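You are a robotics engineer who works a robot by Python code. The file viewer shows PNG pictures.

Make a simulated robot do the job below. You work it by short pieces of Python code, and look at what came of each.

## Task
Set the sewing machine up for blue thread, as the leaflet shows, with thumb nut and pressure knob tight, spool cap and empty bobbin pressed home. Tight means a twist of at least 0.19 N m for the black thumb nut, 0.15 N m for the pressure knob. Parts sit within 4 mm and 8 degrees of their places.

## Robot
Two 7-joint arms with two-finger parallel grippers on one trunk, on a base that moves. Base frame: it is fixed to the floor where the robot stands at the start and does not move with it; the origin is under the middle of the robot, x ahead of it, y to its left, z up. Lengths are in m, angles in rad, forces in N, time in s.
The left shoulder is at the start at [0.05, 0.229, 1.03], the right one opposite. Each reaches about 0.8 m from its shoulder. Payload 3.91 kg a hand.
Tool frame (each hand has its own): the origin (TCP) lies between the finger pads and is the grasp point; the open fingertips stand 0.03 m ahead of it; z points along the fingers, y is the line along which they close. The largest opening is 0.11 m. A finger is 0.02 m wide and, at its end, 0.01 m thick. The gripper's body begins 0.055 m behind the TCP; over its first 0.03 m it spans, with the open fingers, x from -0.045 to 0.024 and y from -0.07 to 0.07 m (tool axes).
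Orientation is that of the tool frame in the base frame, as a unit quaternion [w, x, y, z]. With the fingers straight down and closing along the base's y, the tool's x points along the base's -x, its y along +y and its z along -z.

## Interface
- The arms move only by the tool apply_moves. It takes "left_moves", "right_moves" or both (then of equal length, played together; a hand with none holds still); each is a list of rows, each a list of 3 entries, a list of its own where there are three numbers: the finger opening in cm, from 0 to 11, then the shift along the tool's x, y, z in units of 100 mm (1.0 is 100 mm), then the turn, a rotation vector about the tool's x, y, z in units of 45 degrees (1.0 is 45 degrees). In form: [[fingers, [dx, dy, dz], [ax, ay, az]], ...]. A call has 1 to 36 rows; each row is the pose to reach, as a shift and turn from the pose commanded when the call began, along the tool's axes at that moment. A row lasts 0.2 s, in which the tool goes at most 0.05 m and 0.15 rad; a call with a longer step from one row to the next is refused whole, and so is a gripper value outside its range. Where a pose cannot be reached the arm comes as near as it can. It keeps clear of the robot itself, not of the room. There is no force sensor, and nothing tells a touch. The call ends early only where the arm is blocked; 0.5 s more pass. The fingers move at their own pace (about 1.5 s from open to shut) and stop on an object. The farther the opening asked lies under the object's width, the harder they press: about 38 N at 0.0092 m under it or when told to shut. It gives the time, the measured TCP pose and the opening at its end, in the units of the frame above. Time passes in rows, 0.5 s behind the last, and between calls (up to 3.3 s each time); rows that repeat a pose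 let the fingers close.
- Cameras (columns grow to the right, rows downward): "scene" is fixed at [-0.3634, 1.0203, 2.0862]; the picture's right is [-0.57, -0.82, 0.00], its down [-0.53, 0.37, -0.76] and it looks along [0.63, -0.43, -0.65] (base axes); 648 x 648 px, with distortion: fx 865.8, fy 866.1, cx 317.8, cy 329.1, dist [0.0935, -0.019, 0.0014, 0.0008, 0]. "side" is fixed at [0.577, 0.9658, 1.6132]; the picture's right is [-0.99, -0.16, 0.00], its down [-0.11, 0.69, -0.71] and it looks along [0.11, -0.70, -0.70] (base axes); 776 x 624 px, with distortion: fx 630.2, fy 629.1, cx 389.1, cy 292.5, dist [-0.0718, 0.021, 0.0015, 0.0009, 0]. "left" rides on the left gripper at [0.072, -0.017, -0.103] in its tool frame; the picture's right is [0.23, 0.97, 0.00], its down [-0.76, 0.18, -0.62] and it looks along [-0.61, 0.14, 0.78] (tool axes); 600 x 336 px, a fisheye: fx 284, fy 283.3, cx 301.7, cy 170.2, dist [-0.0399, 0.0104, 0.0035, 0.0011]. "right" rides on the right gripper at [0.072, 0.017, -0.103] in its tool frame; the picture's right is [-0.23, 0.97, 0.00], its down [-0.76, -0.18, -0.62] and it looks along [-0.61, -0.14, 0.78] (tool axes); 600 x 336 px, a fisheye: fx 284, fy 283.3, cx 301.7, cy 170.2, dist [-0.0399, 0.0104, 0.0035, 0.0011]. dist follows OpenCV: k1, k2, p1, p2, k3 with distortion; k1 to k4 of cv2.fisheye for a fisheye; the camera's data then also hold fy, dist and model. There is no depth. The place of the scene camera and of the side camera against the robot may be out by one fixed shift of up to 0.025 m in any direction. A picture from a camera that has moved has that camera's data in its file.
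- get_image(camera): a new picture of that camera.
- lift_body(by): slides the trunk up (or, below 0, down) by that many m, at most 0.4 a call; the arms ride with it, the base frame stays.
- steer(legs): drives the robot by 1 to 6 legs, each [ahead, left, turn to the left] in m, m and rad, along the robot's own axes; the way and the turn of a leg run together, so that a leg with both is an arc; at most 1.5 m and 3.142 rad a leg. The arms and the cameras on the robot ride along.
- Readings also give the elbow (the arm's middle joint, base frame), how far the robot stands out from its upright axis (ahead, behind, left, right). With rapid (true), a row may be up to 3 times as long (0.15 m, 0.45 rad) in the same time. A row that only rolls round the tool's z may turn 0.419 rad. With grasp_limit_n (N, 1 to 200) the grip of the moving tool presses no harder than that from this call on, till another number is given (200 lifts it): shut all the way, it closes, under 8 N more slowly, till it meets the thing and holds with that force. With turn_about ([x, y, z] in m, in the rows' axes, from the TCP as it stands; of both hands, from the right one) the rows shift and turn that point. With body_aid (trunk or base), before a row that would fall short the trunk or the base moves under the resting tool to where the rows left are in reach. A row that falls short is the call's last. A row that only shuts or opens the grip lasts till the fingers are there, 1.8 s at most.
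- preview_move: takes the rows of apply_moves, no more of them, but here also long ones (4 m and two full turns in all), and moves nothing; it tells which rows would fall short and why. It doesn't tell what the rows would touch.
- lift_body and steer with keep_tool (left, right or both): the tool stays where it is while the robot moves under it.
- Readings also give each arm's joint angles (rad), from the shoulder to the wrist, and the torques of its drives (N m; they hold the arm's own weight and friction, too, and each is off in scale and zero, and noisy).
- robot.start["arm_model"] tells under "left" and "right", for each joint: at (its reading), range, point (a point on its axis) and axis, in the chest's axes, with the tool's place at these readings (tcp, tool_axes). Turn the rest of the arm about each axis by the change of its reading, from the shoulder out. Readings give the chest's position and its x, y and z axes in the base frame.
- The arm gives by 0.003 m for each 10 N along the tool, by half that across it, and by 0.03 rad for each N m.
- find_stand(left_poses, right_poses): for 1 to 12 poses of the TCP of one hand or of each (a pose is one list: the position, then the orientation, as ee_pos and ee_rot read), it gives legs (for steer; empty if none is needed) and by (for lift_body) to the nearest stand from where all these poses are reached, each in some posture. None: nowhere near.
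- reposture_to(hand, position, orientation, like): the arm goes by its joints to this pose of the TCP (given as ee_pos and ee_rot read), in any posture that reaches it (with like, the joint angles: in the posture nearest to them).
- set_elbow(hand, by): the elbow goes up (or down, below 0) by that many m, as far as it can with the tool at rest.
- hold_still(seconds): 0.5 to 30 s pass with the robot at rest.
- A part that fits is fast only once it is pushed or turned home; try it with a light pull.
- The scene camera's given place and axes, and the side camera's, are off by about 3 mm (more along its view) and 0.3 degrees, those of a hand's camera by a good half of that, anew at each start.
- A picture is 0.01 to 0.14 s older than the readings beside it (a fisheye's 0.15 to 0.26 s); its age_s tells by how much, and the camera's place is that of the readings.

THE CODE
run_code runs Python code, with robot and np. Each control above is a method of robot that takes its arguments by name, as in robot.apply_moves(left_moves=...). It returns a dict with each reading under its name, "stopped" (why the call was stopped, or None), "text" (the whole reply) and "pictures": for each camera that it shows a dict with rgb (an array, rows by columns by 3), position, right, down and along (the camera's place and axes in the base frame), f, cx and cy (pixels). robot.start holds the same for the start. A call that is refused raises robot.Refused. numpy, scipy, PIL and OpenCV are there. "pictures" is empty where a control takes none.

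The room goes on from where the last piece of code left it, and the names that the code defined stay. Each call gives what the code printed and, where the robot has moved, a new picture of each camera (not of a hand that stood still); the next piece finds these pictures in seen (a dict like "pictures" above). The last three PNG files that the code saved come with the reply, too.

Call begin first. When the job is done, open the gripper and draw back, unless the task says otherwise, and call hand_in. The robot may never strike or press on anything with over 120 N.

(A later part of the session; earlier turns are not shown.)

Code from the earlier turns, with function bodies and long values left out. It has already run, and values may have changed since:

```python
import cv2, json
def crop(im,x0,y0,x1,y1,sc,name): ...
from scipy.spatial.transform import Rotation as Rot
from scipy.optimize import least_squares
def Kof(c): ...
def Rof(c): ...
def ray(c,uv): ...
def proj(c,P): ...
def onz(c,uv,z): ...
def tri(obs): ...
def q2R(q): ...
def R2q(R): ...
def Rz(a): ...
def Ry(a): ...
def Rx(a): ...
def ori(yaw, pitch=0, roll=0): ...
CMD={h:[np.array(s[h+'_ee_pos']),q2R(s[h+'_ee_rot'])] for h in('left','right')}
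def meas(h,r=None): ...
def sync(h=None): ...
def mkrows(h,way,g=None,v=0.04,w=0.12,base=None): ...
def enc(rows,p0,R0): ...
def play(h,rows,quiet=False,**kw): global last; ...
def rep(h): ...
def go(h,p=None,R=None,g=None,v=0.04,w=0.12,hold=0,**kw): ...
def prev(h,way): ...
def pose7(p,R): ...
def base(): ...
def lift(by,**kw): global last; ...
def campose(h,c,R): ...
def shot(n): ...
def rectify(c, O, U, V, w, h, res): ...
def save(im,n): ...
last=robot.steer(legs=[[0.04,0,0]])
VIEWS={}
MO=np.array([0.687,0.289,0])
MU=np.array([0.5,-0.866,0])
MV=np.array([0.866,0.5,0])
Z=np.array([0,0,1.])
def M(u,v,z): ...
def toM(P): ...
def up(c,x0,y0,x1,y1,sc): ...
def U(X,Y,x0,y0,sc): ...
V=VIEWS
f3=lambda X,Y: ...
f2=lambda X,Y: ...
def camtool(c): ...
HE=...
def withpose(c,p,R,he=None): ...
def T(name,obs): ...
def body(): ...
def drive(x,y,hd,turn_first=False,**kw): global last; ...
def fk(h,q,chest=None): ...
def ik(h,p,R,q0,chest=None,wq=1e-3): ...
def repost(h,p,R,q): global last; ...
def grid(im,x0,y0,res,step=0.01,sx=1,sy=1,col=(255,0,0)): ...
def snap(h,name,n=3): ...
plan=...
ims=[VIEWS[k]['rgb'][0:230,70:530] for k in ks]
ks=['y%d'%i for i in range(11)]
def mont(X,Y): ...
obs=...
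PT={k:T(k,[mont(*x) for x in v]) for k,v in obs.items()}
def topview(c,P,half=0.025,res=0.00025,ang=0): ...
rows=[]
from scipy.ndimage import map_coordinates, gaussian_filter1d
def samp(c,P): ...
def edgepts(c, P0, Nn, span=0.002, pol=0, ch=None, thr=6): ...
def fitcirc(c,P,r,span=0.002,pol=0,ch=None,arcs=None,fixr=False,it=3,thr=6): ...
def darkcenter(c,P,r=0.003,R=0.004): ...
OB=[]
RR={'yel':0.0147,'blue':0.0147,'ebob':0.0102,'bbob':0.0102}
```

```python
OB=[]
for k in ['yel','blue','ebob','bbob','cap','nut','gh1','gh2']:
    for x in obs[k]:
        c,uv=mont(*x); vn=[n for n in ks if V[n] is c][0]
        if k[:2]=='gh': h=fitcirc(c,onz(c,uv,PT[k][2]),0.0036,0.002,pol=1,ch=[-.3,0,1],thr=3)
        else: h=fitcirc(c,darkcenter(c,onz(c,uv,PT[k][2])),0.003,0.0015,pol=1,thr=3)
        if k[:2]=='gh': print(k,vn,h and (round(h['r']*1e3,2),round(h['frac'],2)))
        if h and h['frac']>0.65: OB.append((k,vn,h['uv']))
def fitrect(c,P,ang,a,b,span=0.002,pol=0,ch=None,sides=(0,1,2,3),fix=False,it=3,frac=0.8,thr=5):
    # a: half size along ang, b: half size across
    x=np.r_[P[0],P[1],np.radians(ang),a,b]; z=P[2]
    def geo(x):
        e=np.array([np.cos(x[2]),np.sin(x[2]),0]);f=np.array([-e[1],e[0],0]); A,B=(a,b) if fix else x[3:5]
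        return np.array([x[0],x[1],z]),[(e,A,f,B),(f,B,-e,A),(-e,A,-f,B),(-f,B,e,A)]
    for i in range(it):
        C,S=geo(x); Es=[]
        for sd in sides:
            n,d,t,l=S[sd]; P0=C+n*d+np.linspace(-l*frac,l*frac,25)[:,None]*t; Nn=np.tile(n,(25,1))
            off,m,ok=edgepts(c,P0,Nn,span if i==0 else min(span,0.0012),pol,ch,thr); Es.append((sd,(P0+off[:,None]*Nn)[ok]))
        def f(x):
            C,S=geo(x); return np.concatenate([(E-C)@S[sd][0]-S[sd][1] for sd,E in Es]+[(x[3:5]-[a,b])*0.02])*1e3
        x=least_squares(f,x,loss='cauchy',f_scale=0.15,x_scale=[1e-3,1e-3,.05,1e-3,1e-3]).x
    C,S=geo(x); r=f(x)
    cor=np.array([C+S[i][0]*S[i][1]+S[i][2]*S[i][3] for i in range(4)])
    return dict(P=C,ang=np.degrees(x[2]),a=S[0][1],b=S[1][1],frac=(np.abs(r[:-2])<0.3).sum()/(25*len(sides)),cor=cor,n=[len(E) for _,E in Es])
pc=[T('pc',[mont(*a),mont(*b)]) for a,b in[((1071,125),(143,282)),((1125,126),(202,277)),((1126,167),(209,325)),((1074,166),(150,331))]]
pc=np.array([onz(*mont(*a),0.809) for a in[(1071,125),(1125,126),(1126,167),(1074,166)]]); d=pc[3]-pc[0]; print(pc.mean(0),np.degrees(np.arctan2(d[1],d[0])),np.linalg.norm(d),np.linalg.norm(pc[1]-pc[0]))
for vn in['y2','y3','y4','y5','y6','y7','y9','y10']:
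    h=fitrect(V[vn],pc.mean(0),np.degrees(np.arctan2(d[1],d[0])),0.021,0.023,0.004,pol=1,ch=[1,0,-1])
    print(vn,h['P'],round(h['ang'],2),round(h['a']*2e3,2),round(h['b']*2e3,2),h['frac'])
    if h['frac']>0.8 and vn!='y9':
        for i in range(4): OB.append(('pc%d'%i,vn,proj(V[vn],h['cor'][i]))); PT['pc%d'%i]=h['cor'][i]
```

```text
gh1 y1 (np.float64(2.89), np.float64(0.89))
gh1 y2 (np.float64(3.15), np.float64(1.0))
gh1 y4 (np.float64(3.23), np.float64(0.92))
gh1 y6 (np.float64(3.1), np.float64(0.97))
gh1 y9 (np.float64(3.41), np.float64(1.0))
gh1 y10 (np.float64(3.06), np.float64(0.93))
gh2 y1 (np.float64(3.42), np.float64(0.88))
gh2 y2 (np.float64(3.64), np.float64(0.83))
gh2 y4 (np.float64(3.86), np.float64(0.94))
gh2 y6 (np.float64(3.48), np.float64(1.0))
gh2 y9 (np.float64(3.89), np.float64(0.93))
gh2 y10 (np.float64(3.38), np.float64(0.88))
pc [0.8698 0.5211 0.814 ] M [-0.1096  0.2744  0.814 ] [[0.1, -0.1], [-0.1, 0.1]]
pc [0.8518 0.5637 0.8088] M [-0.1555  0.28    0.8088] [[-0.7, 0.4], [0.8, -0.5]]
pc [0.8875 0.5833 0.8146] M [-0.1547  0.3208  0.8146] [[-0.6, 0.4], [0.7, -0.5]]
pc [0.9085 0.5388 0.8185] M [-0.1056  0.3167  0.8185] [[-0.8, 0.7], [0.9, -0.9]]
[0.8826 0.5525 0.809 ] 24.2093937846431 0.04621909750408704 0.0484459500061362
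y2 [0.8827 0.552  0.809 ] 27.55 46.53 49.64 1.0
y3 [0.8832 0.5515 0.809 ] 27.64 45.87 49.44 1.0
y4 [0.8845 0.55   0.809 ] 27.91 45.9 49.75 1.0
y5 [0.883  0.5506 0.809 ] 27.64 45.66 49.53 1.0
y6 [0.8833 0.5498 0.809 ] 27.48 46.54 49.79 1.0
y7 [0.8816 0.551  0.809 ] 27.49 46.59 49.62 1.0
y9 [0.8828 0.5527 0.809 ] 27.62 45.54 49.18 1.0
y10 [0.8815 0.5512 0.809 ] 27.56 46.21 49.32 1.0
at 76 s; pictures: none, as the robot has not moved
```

```python
HE0={k:v for k,v in HE.items()}
def rv2R(v): return Rot.from_rotvec(v).as_matrix()
def R2rv(R): return Rot.from_matrix(R).as_rotvec()
def readpose(c):
    t,Rc=HE0[c['hand']]; R2=Rof(c)@Rc.T; p2=c['position']-R2@t
    p1,R1=c['tcp']; return (p1+p2)/2, R1@rv2R(R2rv(R1.T@R2)*0.6)
def bundle(OB,PT0,h,fixhe=False,usecmd=True,sig=0.25,fixed={}):
    vs=sorted({o[1] for o in OB}); ps=sorted({o[0] for o in OB}); t0,Rc0=HE[h]
    rp={v:readpose(V[v]) for v in vs}
    def unpack(x):
        he=(t0+x[:3]*1e-3,rv2R(x[3:6]*1e-2)@Rc0)
        po={v:(rp[v][0]+x[9+6*i:12+6*i]*1e-3,rv2R(x[12+6*i:15+6*i]*1e-2)@rp[v][1]) for i,v in enumerate(vs)}
        n=9+6*len(vs); P={k:PT0[k]+x[n+3*i:n+3*i+3]*1e-3 for i,k in enumerate(ps)}
        return he,po,P
    def f(x):
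        he,po,P=unpack(x); cs={v:withpose(V[v],*po[v],he) for v in vs}
        r=[(proj(cs[v],P[k])-uv)/sig for k,v,uv in OB]
        r+=[x[:3]/(0.01 if fixhe else 2.5),x[3:6]/(0.001 if fixhe else 0.4),x[6:9]/3]
        for v in vs:
            r+=[(po[v][0]-rp[v][0])/0.00045,R2rv(po[v][1]@rp[v][1].T)/0.0015]
            if usecmd: r+=[(po[v][0]-V[v]['cmd'][0]-x[6:9]*1e-3)/0.0005,R2rv(po[v][1]@V[v]['cmd'][1].T)/0.004]
        for k in fixed: r.append((P[k]-fixed[k])/0.0001)
        return np.concatenate(r)
    sol=least_squares(f,np.zeros(9+6*len(vs)+3*len(ps)),loss='soft_l1',f_scale=1.5,max_nfev=30)
    he,po,P=unpack(sol.x); r=f(sol.x)[:2*len(OB)]*sig
    cov=np.linalg.pinv(sol.jac.T@sol.jac)
    print('px rms',r.std().round(3),'he d',sol.x[:3],np.degrees(sol.x[3:6]*1e-2),'sd',np.sqrt(np.diag(cov))[:6],'cmdoff',sol.x[6:9])
    for v in vs: print(v,'vs cmd',np.round((po[v][0]-V[v]['cmd'][0])*1e3,2),np.round(np.degrees(R2rv(po[v][1]@V[v]['cmd'][1].T)),2),'vs read',np.round((po[v][0]-rp[v][0])*1e3,2),np.round(np.degrees(R2rv(po[v][1]@rp[v][1].T)),2))
    return he,po,P
he,po,P=bundle(OB,PT,'left')
print(he[0])
for k in P: print(k,P[k])
```

```text
px rms 0.113 he d [ 1.4333 -0.3489  0.4387] [ 0.0162 -0.1967 -0.095 ] sd [0.4182 0.3747 1.4314 0.1271 0.1721 0.194 ] cmdoff [ 0.3219  0.1362 -0.0996]
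y0 vs cmd [ 0.51  0.01 -0.16] [ 0.22 -0.01  0.18] vs read [0.16 0.34 0.41] [-0.01 -0.03 -0.01]
y1 vs cmd [-0.41  0.96 -0.56] [-0.01  0.02  0.12] vs read [-0.23  0.11 -0.13] [0.04 0.06 0.36]
y10 vs cmd [ 0.99  0.1  -0.36] [ 0.17 -0.05 -0.15] vs read [ 0.49 -0.17  0.1 ] [-0.06 -0.08 -0.01]
y2 vs cmd [-0.06  0.15 -0.73] [-0.08  0.14 -0.2 ] vs read [-0.24 -1.01 -0.17] [-0.04  0.08  0.05]
y3 vs cmd [0.5  0.62 0.26] [ 0.07 -0.09  0.04] vs read [ 0.2   0.14 -0.  ] [ 0.01 -0.02  0.02]
y4 vs cmd [0.16 0.03 0.09] [ 0.   -0.13 -0.3 ] vs read [-0.09  0.72 -0.53] [ 0.07 -0.01 -0.17]
y5 vs cmd [-0.18 -0.28 -0.3 ] [ 0.04 -0.08 -0.03] vs read [0.18 0.16 0.67] [-0.01  0.06 -0.01]
y6 vs cmd [ 0.91 -0.6   0.19] [-0.01 -0.22  0.  ] vs read [-0.36  0.2  -0.01] [-0.01  0.   -0.06]
y7 vs cmd [ 0.48 -0.06  0.16] [-0.02 -0.02  0.04] vs read [-0.24  0.07  0.26] [-0.03 -0.02  0.04]
y8 vs cmd [ 0.27  0.37 -0.04] [-0.08  0.14  0.17] vs read [ 0.12 -0.33 -0.5 ] [ 0.03 -0.04 -0.11]
y9 vs cmd [0.35 0.29 0.22] [-0.14  0.05 -0.09] vs read [ 0.04 -0.57 -0.03] [ 0.01 -0.02  0.1 ]
[ 0.0742 -0.0174 -0.103 ]
bbob [0.9038 0.648  0.8156]
blue [0.8947 0.4784 0.8484]
cap [0.7035 0.4773 0.8188]
ebob [0.604  0.5468 0.8148]
gh1 [0.8088 0.5468 0.8084]
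gh2 [0.7988 0.5707 0.8083]
nut [0.8107 0.496  0.8186]
pc0 [0.8928 0.584  0.8067]
pc1 [0.8522 0.5624 0.8057]
pc2 [0.8754 0.5179 0.806 ]
pc3 [0.9159 0.5398 0.8071]
yel [0.6887 0.5844 0.8477]
at 76 s; pictures: none, as the robot has not moved
```

```python
HE['left']=he; LM=dict(P)
B={v:withpose(V[v],*po[v]) for v in po}
def multicirc(cs,P,r,span=0.002,pol=0,ch=None,far=None,it=3,fixz=False,thr=5,label=''):
    # far: half-angle of the arc on the side away from (+) or toward (-) the camera
    x=np.r_[P,r]
    for i in range(it):
        data=[]
        for c in cs:
            d=x[:2]-c['position'][:2]; a0=np.degrees(np.arctan2(d[1],d[0]))
            a=np.radians(np.arange(0,360,5) if far is None else a0+(180 if far<0 else 0)+np.arange(-abs(far),abs(far)+1,5))
            Nn=np.c_[np.cos(a),np.sin(a),0*a]; P0=x[:3]+x[3]*Nn
            off,m,ok=edgepts(c,P0,Nn,span if i==0 else min(span,0.0012),pol,ch,thr)
            if ok.sum()>5: data.append((c['position'],(P0+off[:,None]*Nn)[ok]))
        def f(y):
            out=[]
            for o,E in data:
                Q=o+(E-o)*((y[2]-o[2])/(E[:,2]-o[2]))[:,None]; out.append(np.linalg.norm(Q[:,:2]-y[:2],axis=1)-y[3])
            return np.concatenate(out+[[(y[2]-P[2])*(100 if fixz else 0.01)]])*1e3
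        x=least_squares(f,x,loss='cauchy',f_scale=0.15,x_scale=1e-3).x
    r_=f(x); print(label,'P',x[:3],'dia %.2f'%(x[3]*2e3),'med %.2f'%np.median(np.abs(r_)),'n',len(r_),'inl %.2f'%(np.abs(r_)<0.3).mean())
    return x[:3],x[3]
g=lambda *n:[B['y%d'%i] for i in n]
cP,cr=multicirc(g(1,2,7,8,9,10),[0.7585,0.611,0.818],0.0165,0.003,pol=1,ch=[1,0,-.5],far=85,label='case top outer')
multicirc(g(1,2,7,8,9,10),[cP[0],cP[1],0.804],0.0165,0.002,pol=1,ch=[1,0,-.5],far=-70,label='case bottom')
multicirc(g(1,2,7,8,9,10),cP,0.012,0.002,pol=1,far=80,thr=2,label='case inner')
rP,rr=multicirc(g(0,5,6,9),[0.6286,0.4957,0.812],0.0165,0.004,pol=1,ch=[0,1,0],far=85,label='felt top')
multicirc(g(0,5,6,9),[rP[0],rP[1],0.804],0.0165,0.002,pol=1,ch=[0,1,0],far=-60,label='felt bottom')
multicirc(g(1,4,6,7),[0.7035,0.4773,0.807],0.0175,0.002,pol=-1,ch=[0,0,1],far=85,label='cap disc')
multicirc(g(2,4,5,6,7,10),LM['nut'],0.0128,0.002,pol=1,ch=[1,0,-.5],far=85,label='nut')
multicirc(g(2,4,5,6,7,10),[0.8107,0.496,0.804],0.0128,0.002,pol=1,ch=[1,0,-.5],far=-60,label='nut bottom')
kP,kr=multicirc(g(2,3,4,9,10),[0.863,0.607,0.821],0.013,0.003,pol=-1,ch=[-.5,0,1],label='knob')
multicirc(g(2,3,4,9,10),LM['bbob'],0.0102,0.001,pol=-1,ch=[0,0,1],label='bbob')
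multicirc(g(3,4,6,7,8),LM['blue'],0.015,0.001,pol=-1,ch=[0,0,1],far=85,label='blue')
def gview(c,P,half=0.04,res=0.0002,ang=0,step=0.005):
    return grid(topview(c,P,half,res,ang),-half,-half,res,step)
gd=LM['gh2']-LM['gh1']; gang=np.degrees(np.arctan2(gd[1],gd[0])); print('guide',gang,np.linalg.norm(gd))
ims=[gview(c,LM['gh1'],0.045,0.0002,gang-90) for c in g(1,2,4,5,6,9)]
save(np.vstack([np.hstack(ims[:3]),np.hstack(ims[3:])]),'a.png')
```

```text
case top outer P [0.758  0.6091 0.8185] dia 33.52 med 0.08 n 211 inl 0.98
case bottom P [0.7581 0.6092 0.806 ] dia 33.43 med 0.09 n 175 inl 0.97
case inner P [0.758  0.6092 0.8184] dia 24.99 med 0.10 n 199 inl 0.93
felt top P [0.6275 0.4951 0.8143] dia 33.77 med 0.10 n 126 inl 0.91
felt bottom P [0.6282 0.4955 0.8053] dia 33.11 med 0.25 n 69 inl 0.57
cap disc P [0.7034 0.4774 0.8081] dia 35.73 med 0.10 n 130 inl 0.83
nut P [0.8109 0.4959 0.8176] dia 25.42 med 0.12 n 211 inl 0.91
nut bottom P [0.8105 0.4961 0.8079] dia 23.89 med 0.10 n 151 inl 0.94
knob P [0.8625 0.6052 0.8198] dia 25.80 med 0.13 n 326 inl 0.82
bbob P [0.9039 0.648  0.8156] dia 20.75 med 0.12 n 361 inl 0.86
blue P [0.8945 0.4785 0.8487] dia 29.76 med 0.11 n 172 inl 0.86
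guide 112.66736692758136 0.02595438645836383
at 76 s; pictures: a.png
```

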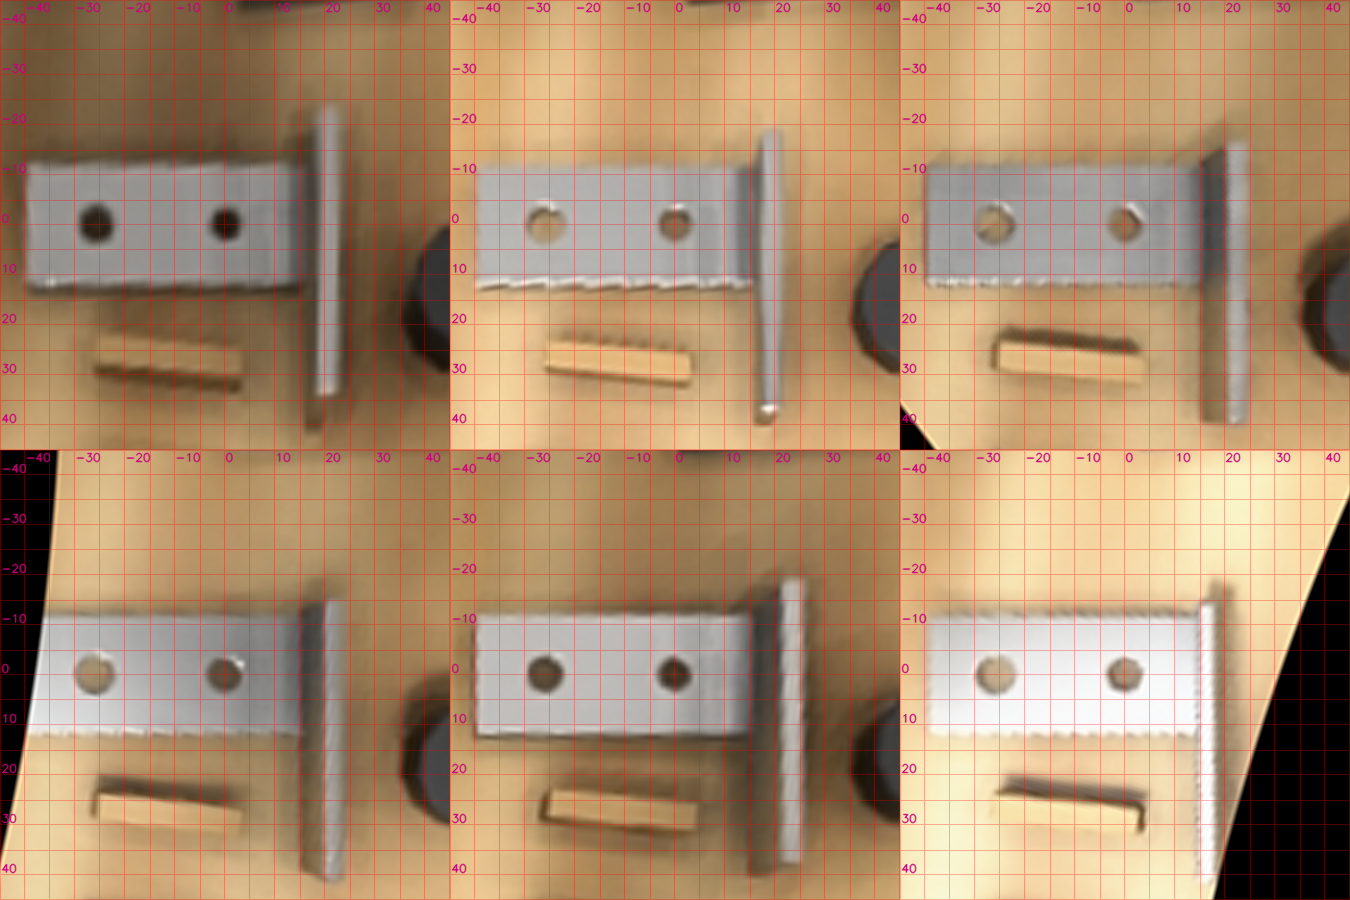

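```python
LM['case']=cP; LM['red']=rP; LM['knob']=kP
def cam(c,mix=True):
    p,R=readpose(c)
    if mix and np.linalg.norm(p-c['cmd'][0])<0.003: p=(p+c['cmd'][0]+CO[c['hand']])/2
    d=withpose(c,p,R); d['pose']=(p,R); return d
CO={'left':np.array([0.0003,0.0001,-0.0001]),'right':np.zeros(3)}
def track(c0,c1,uvs,win=9):
    a=cv2.cvtColor(c0['rgb'],cv2.COLOR_RGB2GRAY); b=cv2.cvtColor(c1['rgb'],cv2.COLOR_RGB2GRAY)
    p=np.array(uvs,np.float32).reshape(-1,1,2)
    q,st,er=cv2.calcOpticalFlowPyrLK(a,b,p,None,winSize=(2*win+1,2*win+1),maxLevel=1,criteria=(3,50,1e-3)); return q.reshape(-1,2)
go('left',[0.675,0.528,0.92],ori(0,0),g=0,hold=6)
go('left',[0.675,0.528,0.842],v=0.02,hold=2)
c=cam(snap('left','z0')); save(up(c,100,0,500,220,3),'a.png')
for k in LM: print(k,proj(c,LM[k]).round(1))
```

```text
left t=78 pos [0.6758 0.5284 0.9202] err mm [0.8 0.4 0.2] rot err deg [ 0.   -0.    0.11] w 0.0 q [ 1.6   1.52 -1.7   1.94  1.54 -1.48  1.13]
left t=79 pos [0.6752 0.5277 0.8428] err mm [ 0.2 -0.3  0.8] rot err deg [ 0. -0.  0.] w 0.0 q [ 1.44  1.47 -1.78  1.88  1.45 -1.25  1.14]
bbob [355.2 313.4]
blue [206.7 321. ]
cap [204.5 157.6]
ebob [378.1   8.9]
gh1 [287.6 260.1]
gh2 [317.2 257.3]
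nut [228.1 261.6]
pc0 [306.  300.5]
pc1 [294.7 281.8]
pc2 [249.  286.1]
pc3 [264.7 304.1]
yel [401.2 206. ]
case [379.1 244.1]
red [255.2  28.8]
knob [332.8 301.3]
at 79 s; pictures: scene, left, side, a.png
```

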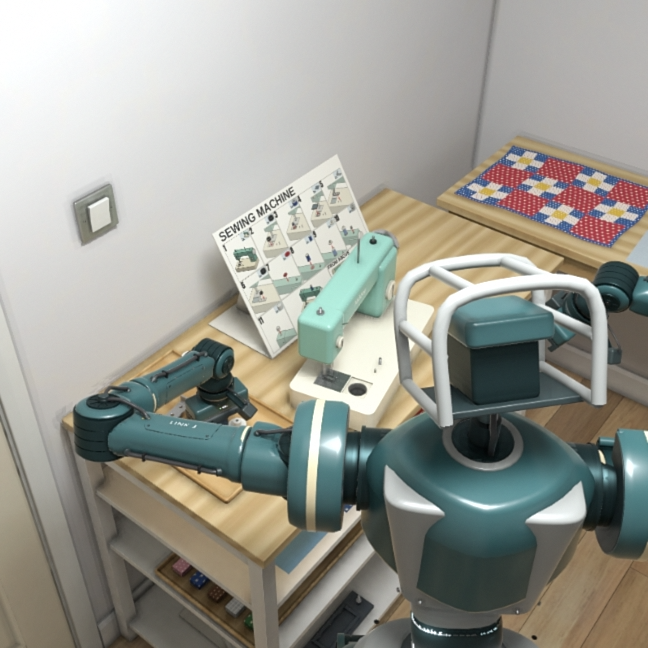

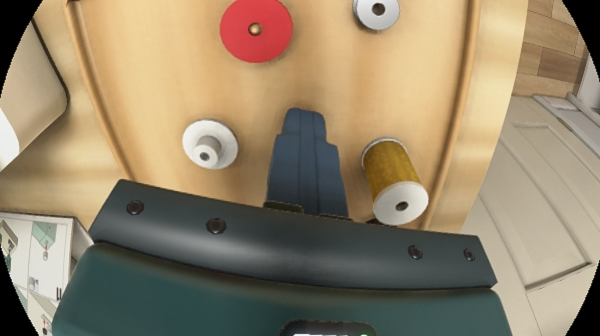

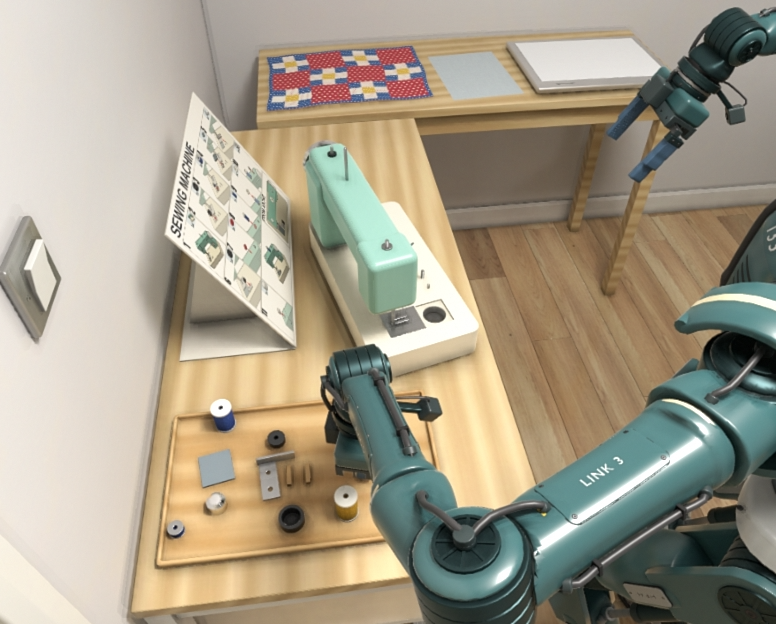

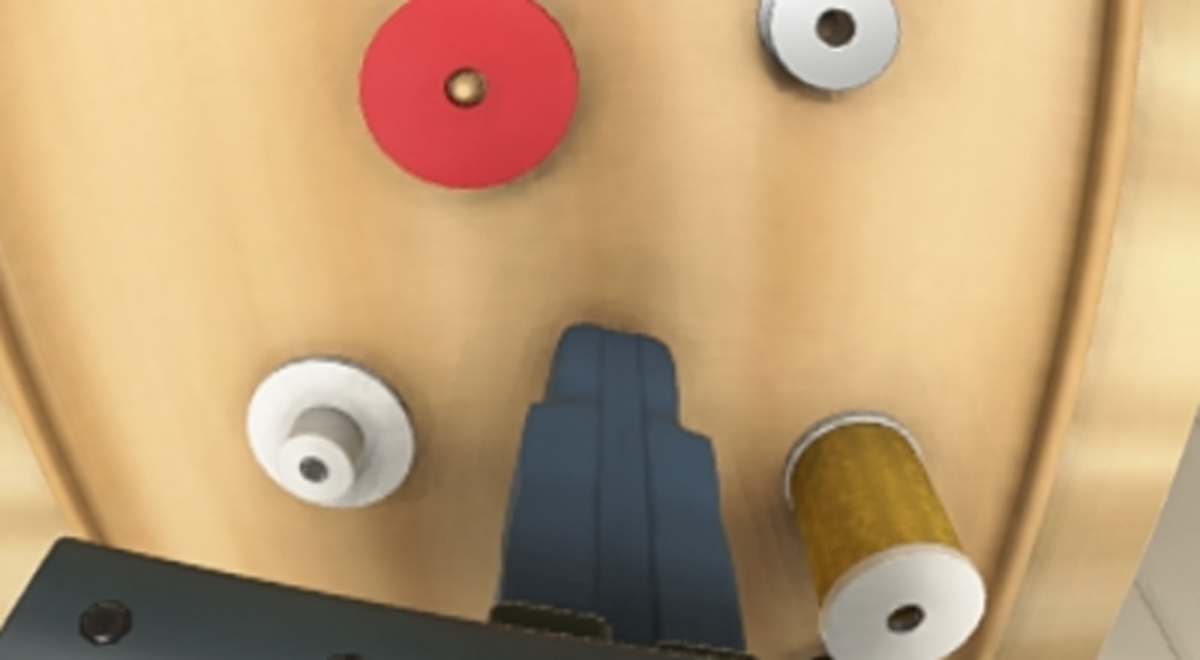

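```python
def holes(c,names,r=0.003):
    out=[]
    for k in names:
        h=fitcirc(c,darkcenter(c,LM[k],R=0.003) if k!='red' else LM[k],r if k!='red' else 0.0169,0.0015 if k!='red' else 0.003,pol=1,thr=3,ch=None if k!='red' else [0,1,0])
        if h and h['frac']>0.55: out.append((k,h['uv']))
    return out
def locate(c,ob,sp=0.002,sr=0.002):
    p0,R0=c['pose']
    def f(x):
        d=withpose(c,p0+x[:3]*1e-3,rv2R(x[3:]*1e-2)@R0)
        return np.concatenate([(proj(d,LM[k])-uv)/0.2 for k,uv in ob]+[x[:3]*1e-3/sp,x[3:]*1e-2/sr])
    x=least_squares(f,np.zeros(6)).x
    p,R=p0+x[:3]*1e-3,rv2R(x[3:]*1e-2)@R0; d=withpose(c,p,R); d['pose']=(p,R); return d
for z in[0.842,0.839,0.838,0.837,0.836,0.835,0.834,0.833,0.832]:
    go('left',[0.675,0.528,z],hold=2,quiet=True)
    c=cam(snap('left','z1')); ob=holes(c,['cap','yel','ebob','red']); d=locate(c,ob)
    print(z,len(ob),np.round((d['pose'][0]-CMD['left'][0])*1e3,2),np.round((readpose(c)[0]-CMD['left'][0])*1e3,1),last['left_joint torques'])
    if d['pose'][0][2]-z>0.002: break
go('left',[0.675,0.528,0.90],v=0.02)
```

```text
0.842 4 [0.93 0.13 0.38] [-0.2 -0.3  0.7] [7.97, 1.6, 6.29, 0.78, -0.01, 0.01, -0.01]
0.839 4 [1.04 0.02 0.45] [ 0.1  0.3 -0.1] [7.43, 0.8, 5.73, 0.98, 0.0, -0.08, -0.02]
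0.838 4 [0.95 0.11 0.41] [ 0.6 -0.6  0.5] [7.29, 0.81, 5.87, 1.01, 0.03, -0.02, -0.01]
0.837 4 [0.99 0.1  0.33] [0.8 0.2 0.1] [7.56, 0.89, 6.04, 1.23, 0.01, -0.03, 0.0]
0.836 4 [0.09 0.56 0.31] [-0.2  0.6  0.9] [7.44, 1.59, 5.8, 1.1, 0.04, -0.02, -0.01]
0.835 4 [0.09 0.69 0.28] [-0.5  0.5 -0. ] [7.36, 0.89, 5.89, 0.96, -0.02, -0.01, -0.01]
0.834 4 [0.08 0.51 1.17] [-0.5  0.3  0.5] [6.57, 0.61, 5.52, 0.98, 0.07, 0.01, -0.02]
0.833 4 [0.07 0.52 2.17] [-0.5  0.3  1.2] [6.17, 0.55, 4.77, 0.91, -0.01, 0.14, -0.02]
left t=86 pos [0.6743 0.5294 0.9009] err mm [-0.7  1.4  0.9] rot err deg [-0.11 -0.11  0.  ] w 0.0 q [ 1.51  1.52 -1.67  1.94  1.51 -1.43  1.13]
at 86 s; pictures: scene, left, side
```

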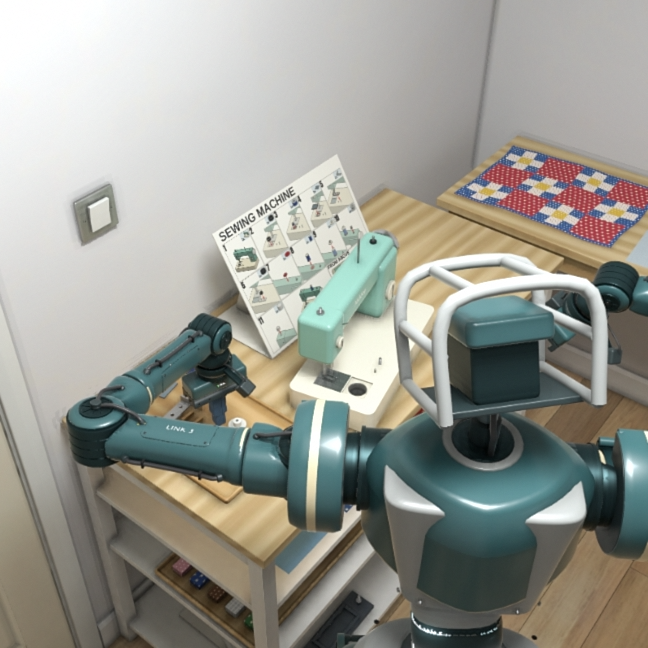

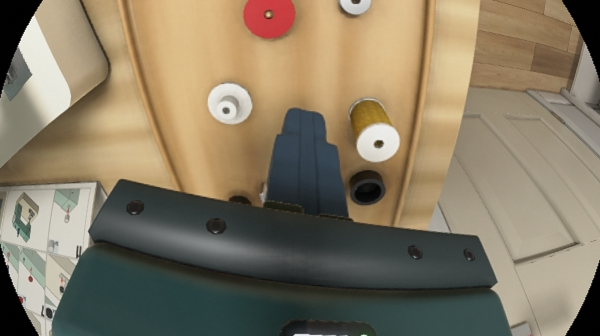

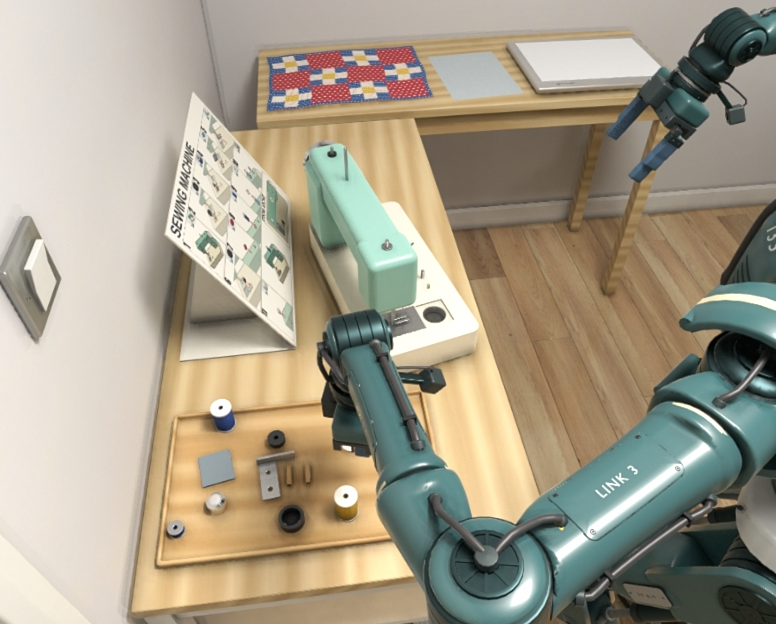

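```python
FLOOR=0.805
BOX={'head':([-0.041,-0.043,0.92],[0.031,0.03,1.026]),'dial':([-0.021,-0.054,0.948],[0.009,-0.04,0.978]),'arm':([0.03,-0.038,0.96],[0.29,0.026,1.026]),
'pillar':([0.2,-0.062,0.85],[0.32,0.035,1.01]),'bed':([-0.068,-0.14,0.8],[0.305,0.05,0.858]),'spin':([0.157,-0.024,1.02],[0.192,0.012,1.098])}
def boxpts(lo,hi,st=0.008):
    ax=[np.linspace(a,b,max(2,int((b-a)/st)+1)) for a,b in zip(lo,hi)]; return np.stack(np.meshgrid(*ax),-1).reshape(-1,3)
def handpts(h,w):
    sy=-1 if h=='left' else 1
    return {'body':boxpts([-.024,-max(.056,w/2+.017),-.105],[.024,max(.056,w/2+.017),-.055]),'box':boxpts([-.045,-.028,-.097],[-.024,.028,-.058]),
    'neck':boxpts([-.033,-.033,-.16],[.033,.033,-.105]),'cam':boxpts([.055,sy*.017-.02,-.135],[.11,sy*.017+.02,-.092]),
    'fing':np.r_[boxpts([-.01,w/2,-.055],[.01,w/2+.016,0.003]),boxpts([-.01,-w/2-.016,-.055],[.01,-w/2,0.003])]}
def bdist(P,skip=()):
    Q=np.c_[(P-MO)@MU,(P-MO)@MV,P[:,2]]; best=(9,'')
    for n,(lo,hi) in BOX.items():
        if n in skip: continue
        d=np.linalg.norm(np.maximum(np.maximum(np.array(lo)-Q,Q-np.array(hi)),0),axis=1).min(); best=min(best,(d,n))
    return best
def clear(h,p,R,w=0.04,q=None,skip=()):
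    out=[(round(float(bdist(p+P@R.T,skip)[0]),4),n,bdist(p+P@R.T,skip)[1]) for n,P in handpts(h,w).items()]
    q,e=ik(h,np.array(p),R,np.array(last[h+'_joint angles'] if q is None else q),wq=1e-2); J=fk(h,q)[2]
    for n,a,b,r in[('wrist',J[5],J[5],0.058),('fore',J[3],J[5],0.048),('upper',J[1],J[3],0.07)]:
        d,bn=bdist(a+np.linspace(0,1,20)[:,None]*(b-a),skip); out.append((round(float(d-r),4),n,bn))
    return sorted(out)[:3],np.round(q,2),round(float(e),3)
plan=[(M(-0.14,-0.13,0.96),20,10),(M(-0.02,-0.12,0.93),30,10),(M(0.0,-0.11,0.915),30,5),(M(0.05,-0.11,0.925),30,5),(M(0.07,-0.12,0.93),0,10),(M(0.02,-0.13,0.93),-20,10),(M(-0.02,-0.13,0.93),55,15),(M(0.03,-0.13,0.98),30,0)]
q=None
for p,y,pt in plan:
    r=clear('left',p,ori(y,pt),0.11,q); q=r[1]; print(r)
prev('left',[(p,ori(y,pt)) for p,y,pt in plan])
```

```text
([(0.0876, 'box', 'head'), (0.0894, 'body', 'head'), (0.0913, 'fing', 'dial')], array([ 1.65,  0.85, -1.63,  2.26,  1.5 , -1.68,  2.46]), 0.0)
([(0.036, 'box', 'dial'), (0.0529, 'body', 'dial'), (0.0637, 'fing', 'dial')], array([ 1.58,  0.59, -1.66,  1.74,  1.45, -1.62,  2.38]), 0.0)
([(0.0162, 'box', 'dial'), (0.0369, 'body', 'dial'), (0.0433, 'neck', 'head')], array([ 1.54,  0.6 , -1.64,  1.63,  1.47, -1.54,  2.27]), 0.0)
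([(0.0225, 'box', 'dial'), (0.0371, 'body', 'dial'), (0.0438, 'neck', 'head')], array([ 1.55,  0.46, -1.62,  1.38,  1.49, -1.55,  2.15]), 0.0)
([(0.0214, 'body', 'dial'), (0.0244, 'fing', 'dial'), (0.0383, 'box', 'arm')], array([ 1.58,  0.41, -1.66,  1.37,  1.42, -1.51,  1.68]), 0.0)
([(0.0157, 'body', 'dial'), (0.017, 'fing', 'dial'), (0.0414, 'box', 'dial')], array([ 1.59,  0.56, -1.67,  1.67,  1.4 , -1.47,  1.48]), 0.0)
([(0.0431, 'box', 'dial'), (0.0484, 'fing', 'head'), (0.0491, 'body', 'dial')], array([ 1.6 ,  0.49, -1.69,  1.65,  1.51, -1.71,  2.81]), 0.0)
([(0.0437, 'box', 'head'), (0.0636, 'body', 'head'), (0.0661, 'fing', 'dial')], array([ 1.62,  0.51, -1.55,  1.48,  1.61, -1.62,  2.2 ]), 0.0)
every row is in reach
at 86 s; pictures: scene, side
```

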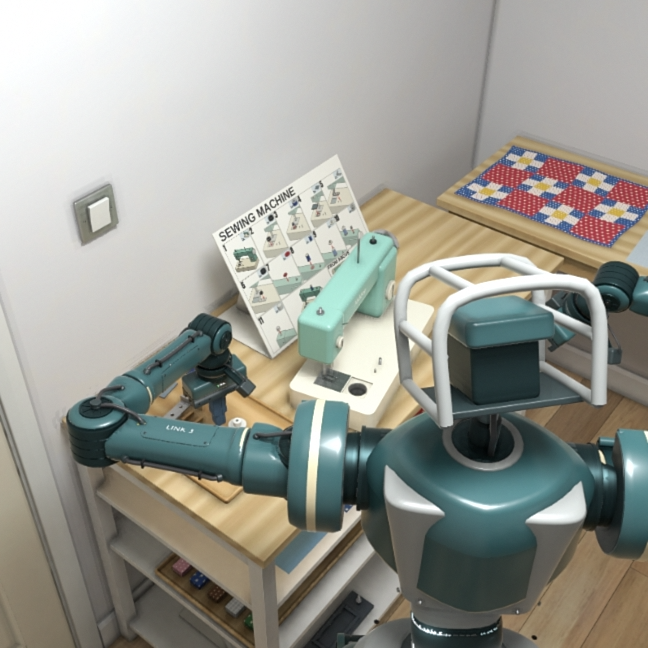

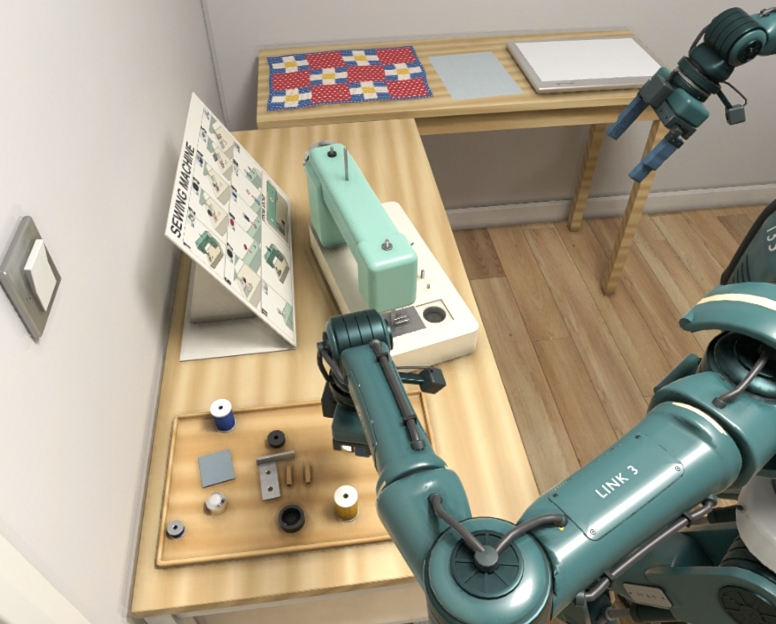

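```python
plan[2]=(M(0.0,-0.11,0.925),30,5)
go('left',[0.62,0.48,0.96],ori(10,5),g=11,hold=3,quiet=True)
for i,(p,y,pt) in enumerate(plan):
    r=go('left',p,ori(y,pt),hold=2,v=0.03)
    if r['stopped']: break
    snap('left','m%d'%i)
ims=[V['m%d'%i]['rgb'][0:230,70:530] for i in range(len(plan))]
while len(ims)%3: ims.append(ims[0]*0)
save(np.vstack([np.hstack(ims[i:i+3]) for i in range(0,len(ims),3)]),'a.png')
ims=[gview(cam(V['m%d'%i]),M(0.025,-0.085,0.858),0.07,0.0003,30,0.01) for i in range(1,7)]
save(np.vstack([np.hstack(ims[:3]),np.hstack(ims[3:])]),'b.png')
```

```text
left t=89 pos [0.5045 0.3442 0.96  ] err mm [ 0.1 -1.   0. ] rot err deg [-0.03 -0.03  0.23] w 0.1101 q [ 1.65  0.84 -1.61  2.25  1.51 -1.69  2.46]
left t=91 pos [0.573  0.2453 0.9301] err mm [-0.1 -1.   0.1] rot err deg [ 0.34 -0.12 -0.21] w 0.1101 q [ 1.58  0.59 -1.65  1.74  1.45 -1.63  2.37]
left t=92 pos [0.5915 0.2333 0.9258] err mm [-0.2 -0.7  0.8] rot err deg [-0.18  0.09  0.15] w 0.1101 q [ 1.55  0.6  -1.61  1.64  1.48 -1.57  2.27]
left t=92 pos [0.6161 0.1908 0.9257] err mm [-0.6  0.1  0.7] rot err deg [-0.18  0.09  0.15] w 0.1101 q [ 1.54  0.46 -1.6   1.38  1.48 -1.57  2.15]
left t=94 pos [0.6176 0.1688 0.9311] err mm [-0.5  0.4  1.1] rot err deg [ 0.11 -0.1   0.01] w 0.1101 q [ 1.57  0.41 -1.64  1.38  1.41 -1.52  1.68]
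left t=95 pos [0.5854 0.2081 0.9302] err mm [1.  1.4 0.2] rot err deg [ 0.14 -0.05 -0.22] w 0.1101 q [ 1.58  0.56 -1.65  1.68  1.4  -1.48  1.48]
left t=98 pos [0.5646 0.2436 0.9302] err mm [0.2 2.3 0.2] rot err deg [-0.18 -0.    0.13] w 0.1101 q [ 1.55  0.5  -1.63  1.66  1.46 -1.75  2.81]
left t=99 pos [0.5895 0.1988 0.9808] err mm [0.1 0.8 0.8] rot err deg [ 0.06 -0.22  0.02] w 0.1101 q [ 1.57  0.51 -1.49  1.49  1.56 -1.66  2.2 ]
at 99 s; pictures: scene, left, side, a.png, b.png
```

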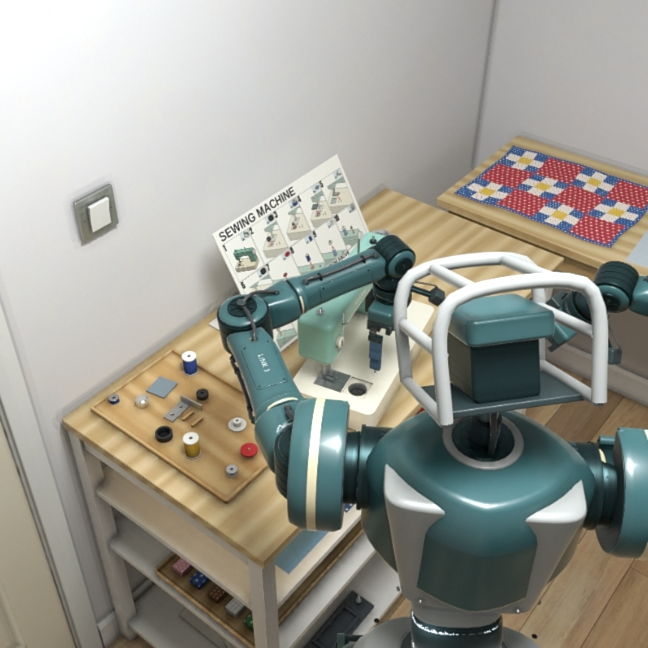

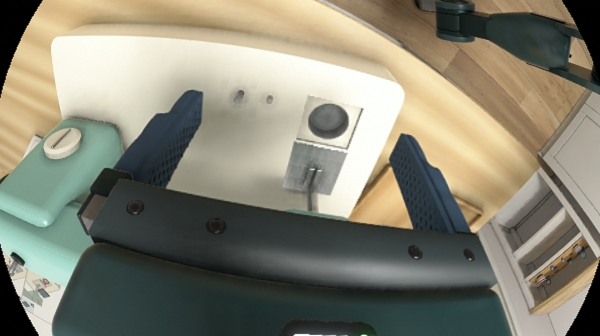

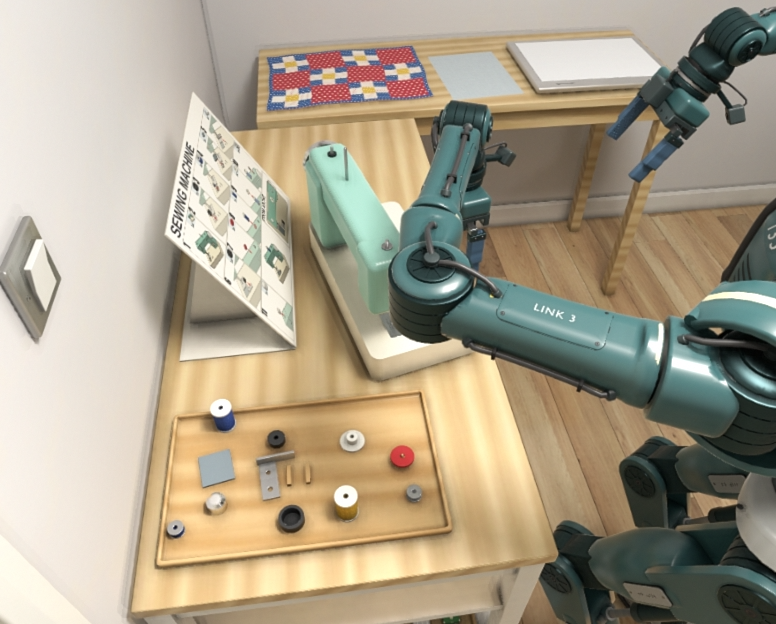

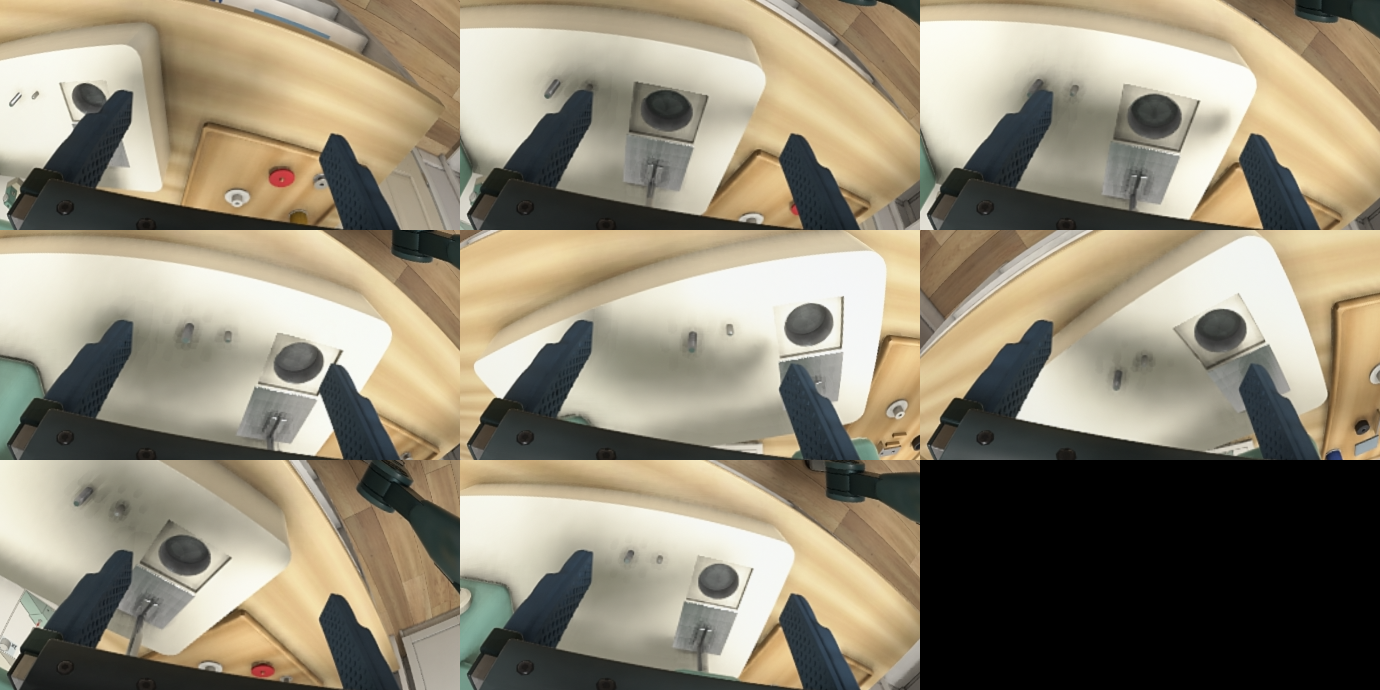

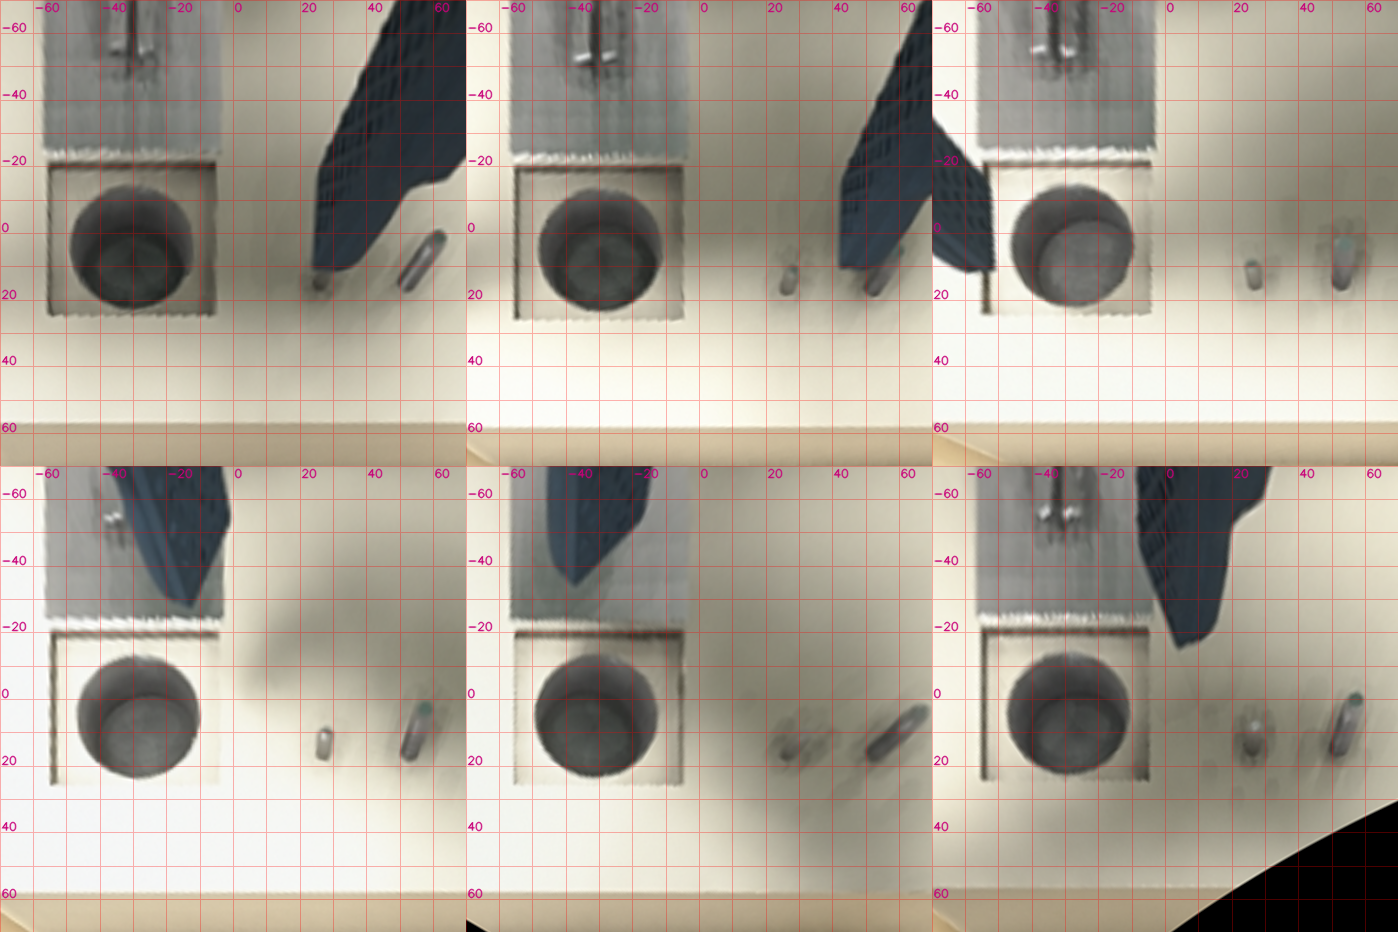

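```python
ms=['m%d'%i for i in range(1,8)]
C={k:cam(V[k]) for k in ms}
wP,wr=multicirc([C[k] for k in ms],M(-0.005,-0.089,0.855),0.0185,0.003,pol=1,label='well'); print(toM(wP))
for k in ms:
    h=fitcirc(C[k],wP,wr,0.002,pol=1); r=fitrect(C[k],M(-0.006,-0.0875,0.858),-60,0.0255,0.0235,0.003,pol=1,thr=2)
    print(k,toM(h['P']),round(h['r']*2e3,2),h['frac'],'|',toM(r['P']),round(r['ang'],2),round(r['a']*2e3,2),round(r['b']*2e3,2),r['frac'],r['n'])
def stretch(im):
    a,b=np.percentile(im,[0.2,99.8]); return np.clip((im.astype(float)-a)/(b-a+1e-6)*255,0,255).astype(np.uint8)
def vview(c,P,hw=0.02,z0=-0.01,z1=0.03,res=0.0001,st=True,az=None):
    d=np.array(P)-c['position']; d[2]=0; d/=np.linalg.norm(d)
    if az is not None: d=Rz(az)@np.array([1.,0,0])
    ex=np.array([d[1],-d[0],0])
    im=rectify(c,np.array(P)-hw*ex+z1*Z,ex,-Z,2*hw+1e-9,z1-z0+1e-9,res)
    return grid(stretch(im) if st else im,-hw,z1,res,0.005,sy=-1)
save(np.vstack([np.hstack([vview(C[k],M(0.077,-0.1,0.858),0.01,-0.01,0.03) for k in ms]),np.hstack([vview(C[k],M(0.051,-0.1,0.858),0.01,-0.01,0.02) for k in ms])]),'a.png')
save(np.hstack([gview(C[k],M(-0.006,-0.0875,0.858),0.035,0.00015,30) for k in('m1','m4','m5')]),'b.png')
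```

```text
well P [0.6102 0.2504 0.8532] dia 37.95 med 0.31 n 487 inl 0.48
[-0.005  -0.0858  0.8532]
m1 [-0.0056 -0.0855  0.8532] 38.03 0.7777777777777778 | [-0.0054 -0.0865  0.858 ] -60.07 50.89 46.36 0.83 [25, 25, 25, 25]
m2 [-0.0054 -0.087   0.8532] 37.97 0.9027777777777778 | [-0.0052 -0.0878  0.858 ] -60.03 50.91 46.46 0.98 [25, 25, 25, 25]
m3 [-0.0049 -0.0857  0.8532] 37.94 0.9444444444444444 | [-0.0046 -0.0864  0.858 ] -59.78 50.92 46.59 0.71 [25, 25, 18, 25]
m4 [-0.0047 -0.0867  0.8532] 37.93 0.9861111111111112 | [-0.0045 -0.0876  0.858 ] -59.93 50.92 46.5 0.81 [25, 25, 25, 16]
m5 [-0.0049 -0.0867  0.8532] 37.96 0.9444444444444444 | [-0.0052 -0.0875  0.858 ] -60.1 51.12 46.38 0.92 [25, 25, 25, 20]
m6 [-0.0053 -0.0855  0.8532] 37.85 0.8888888888888888 | [-0.0051 -0.0864  0.858 ] -59.96 50.68 46.1 0.88 [25, 25, 25, 15]
m7 [-0.0049 -0.0859  0.8532] 37.9 0.9166666666666666 | [-0.0048 -0.0864  0.858 ] -60.01 51.19 46.92 0.76 [25, 25, 25, 23]
at 99 s; pictures: a.png, b.png
```

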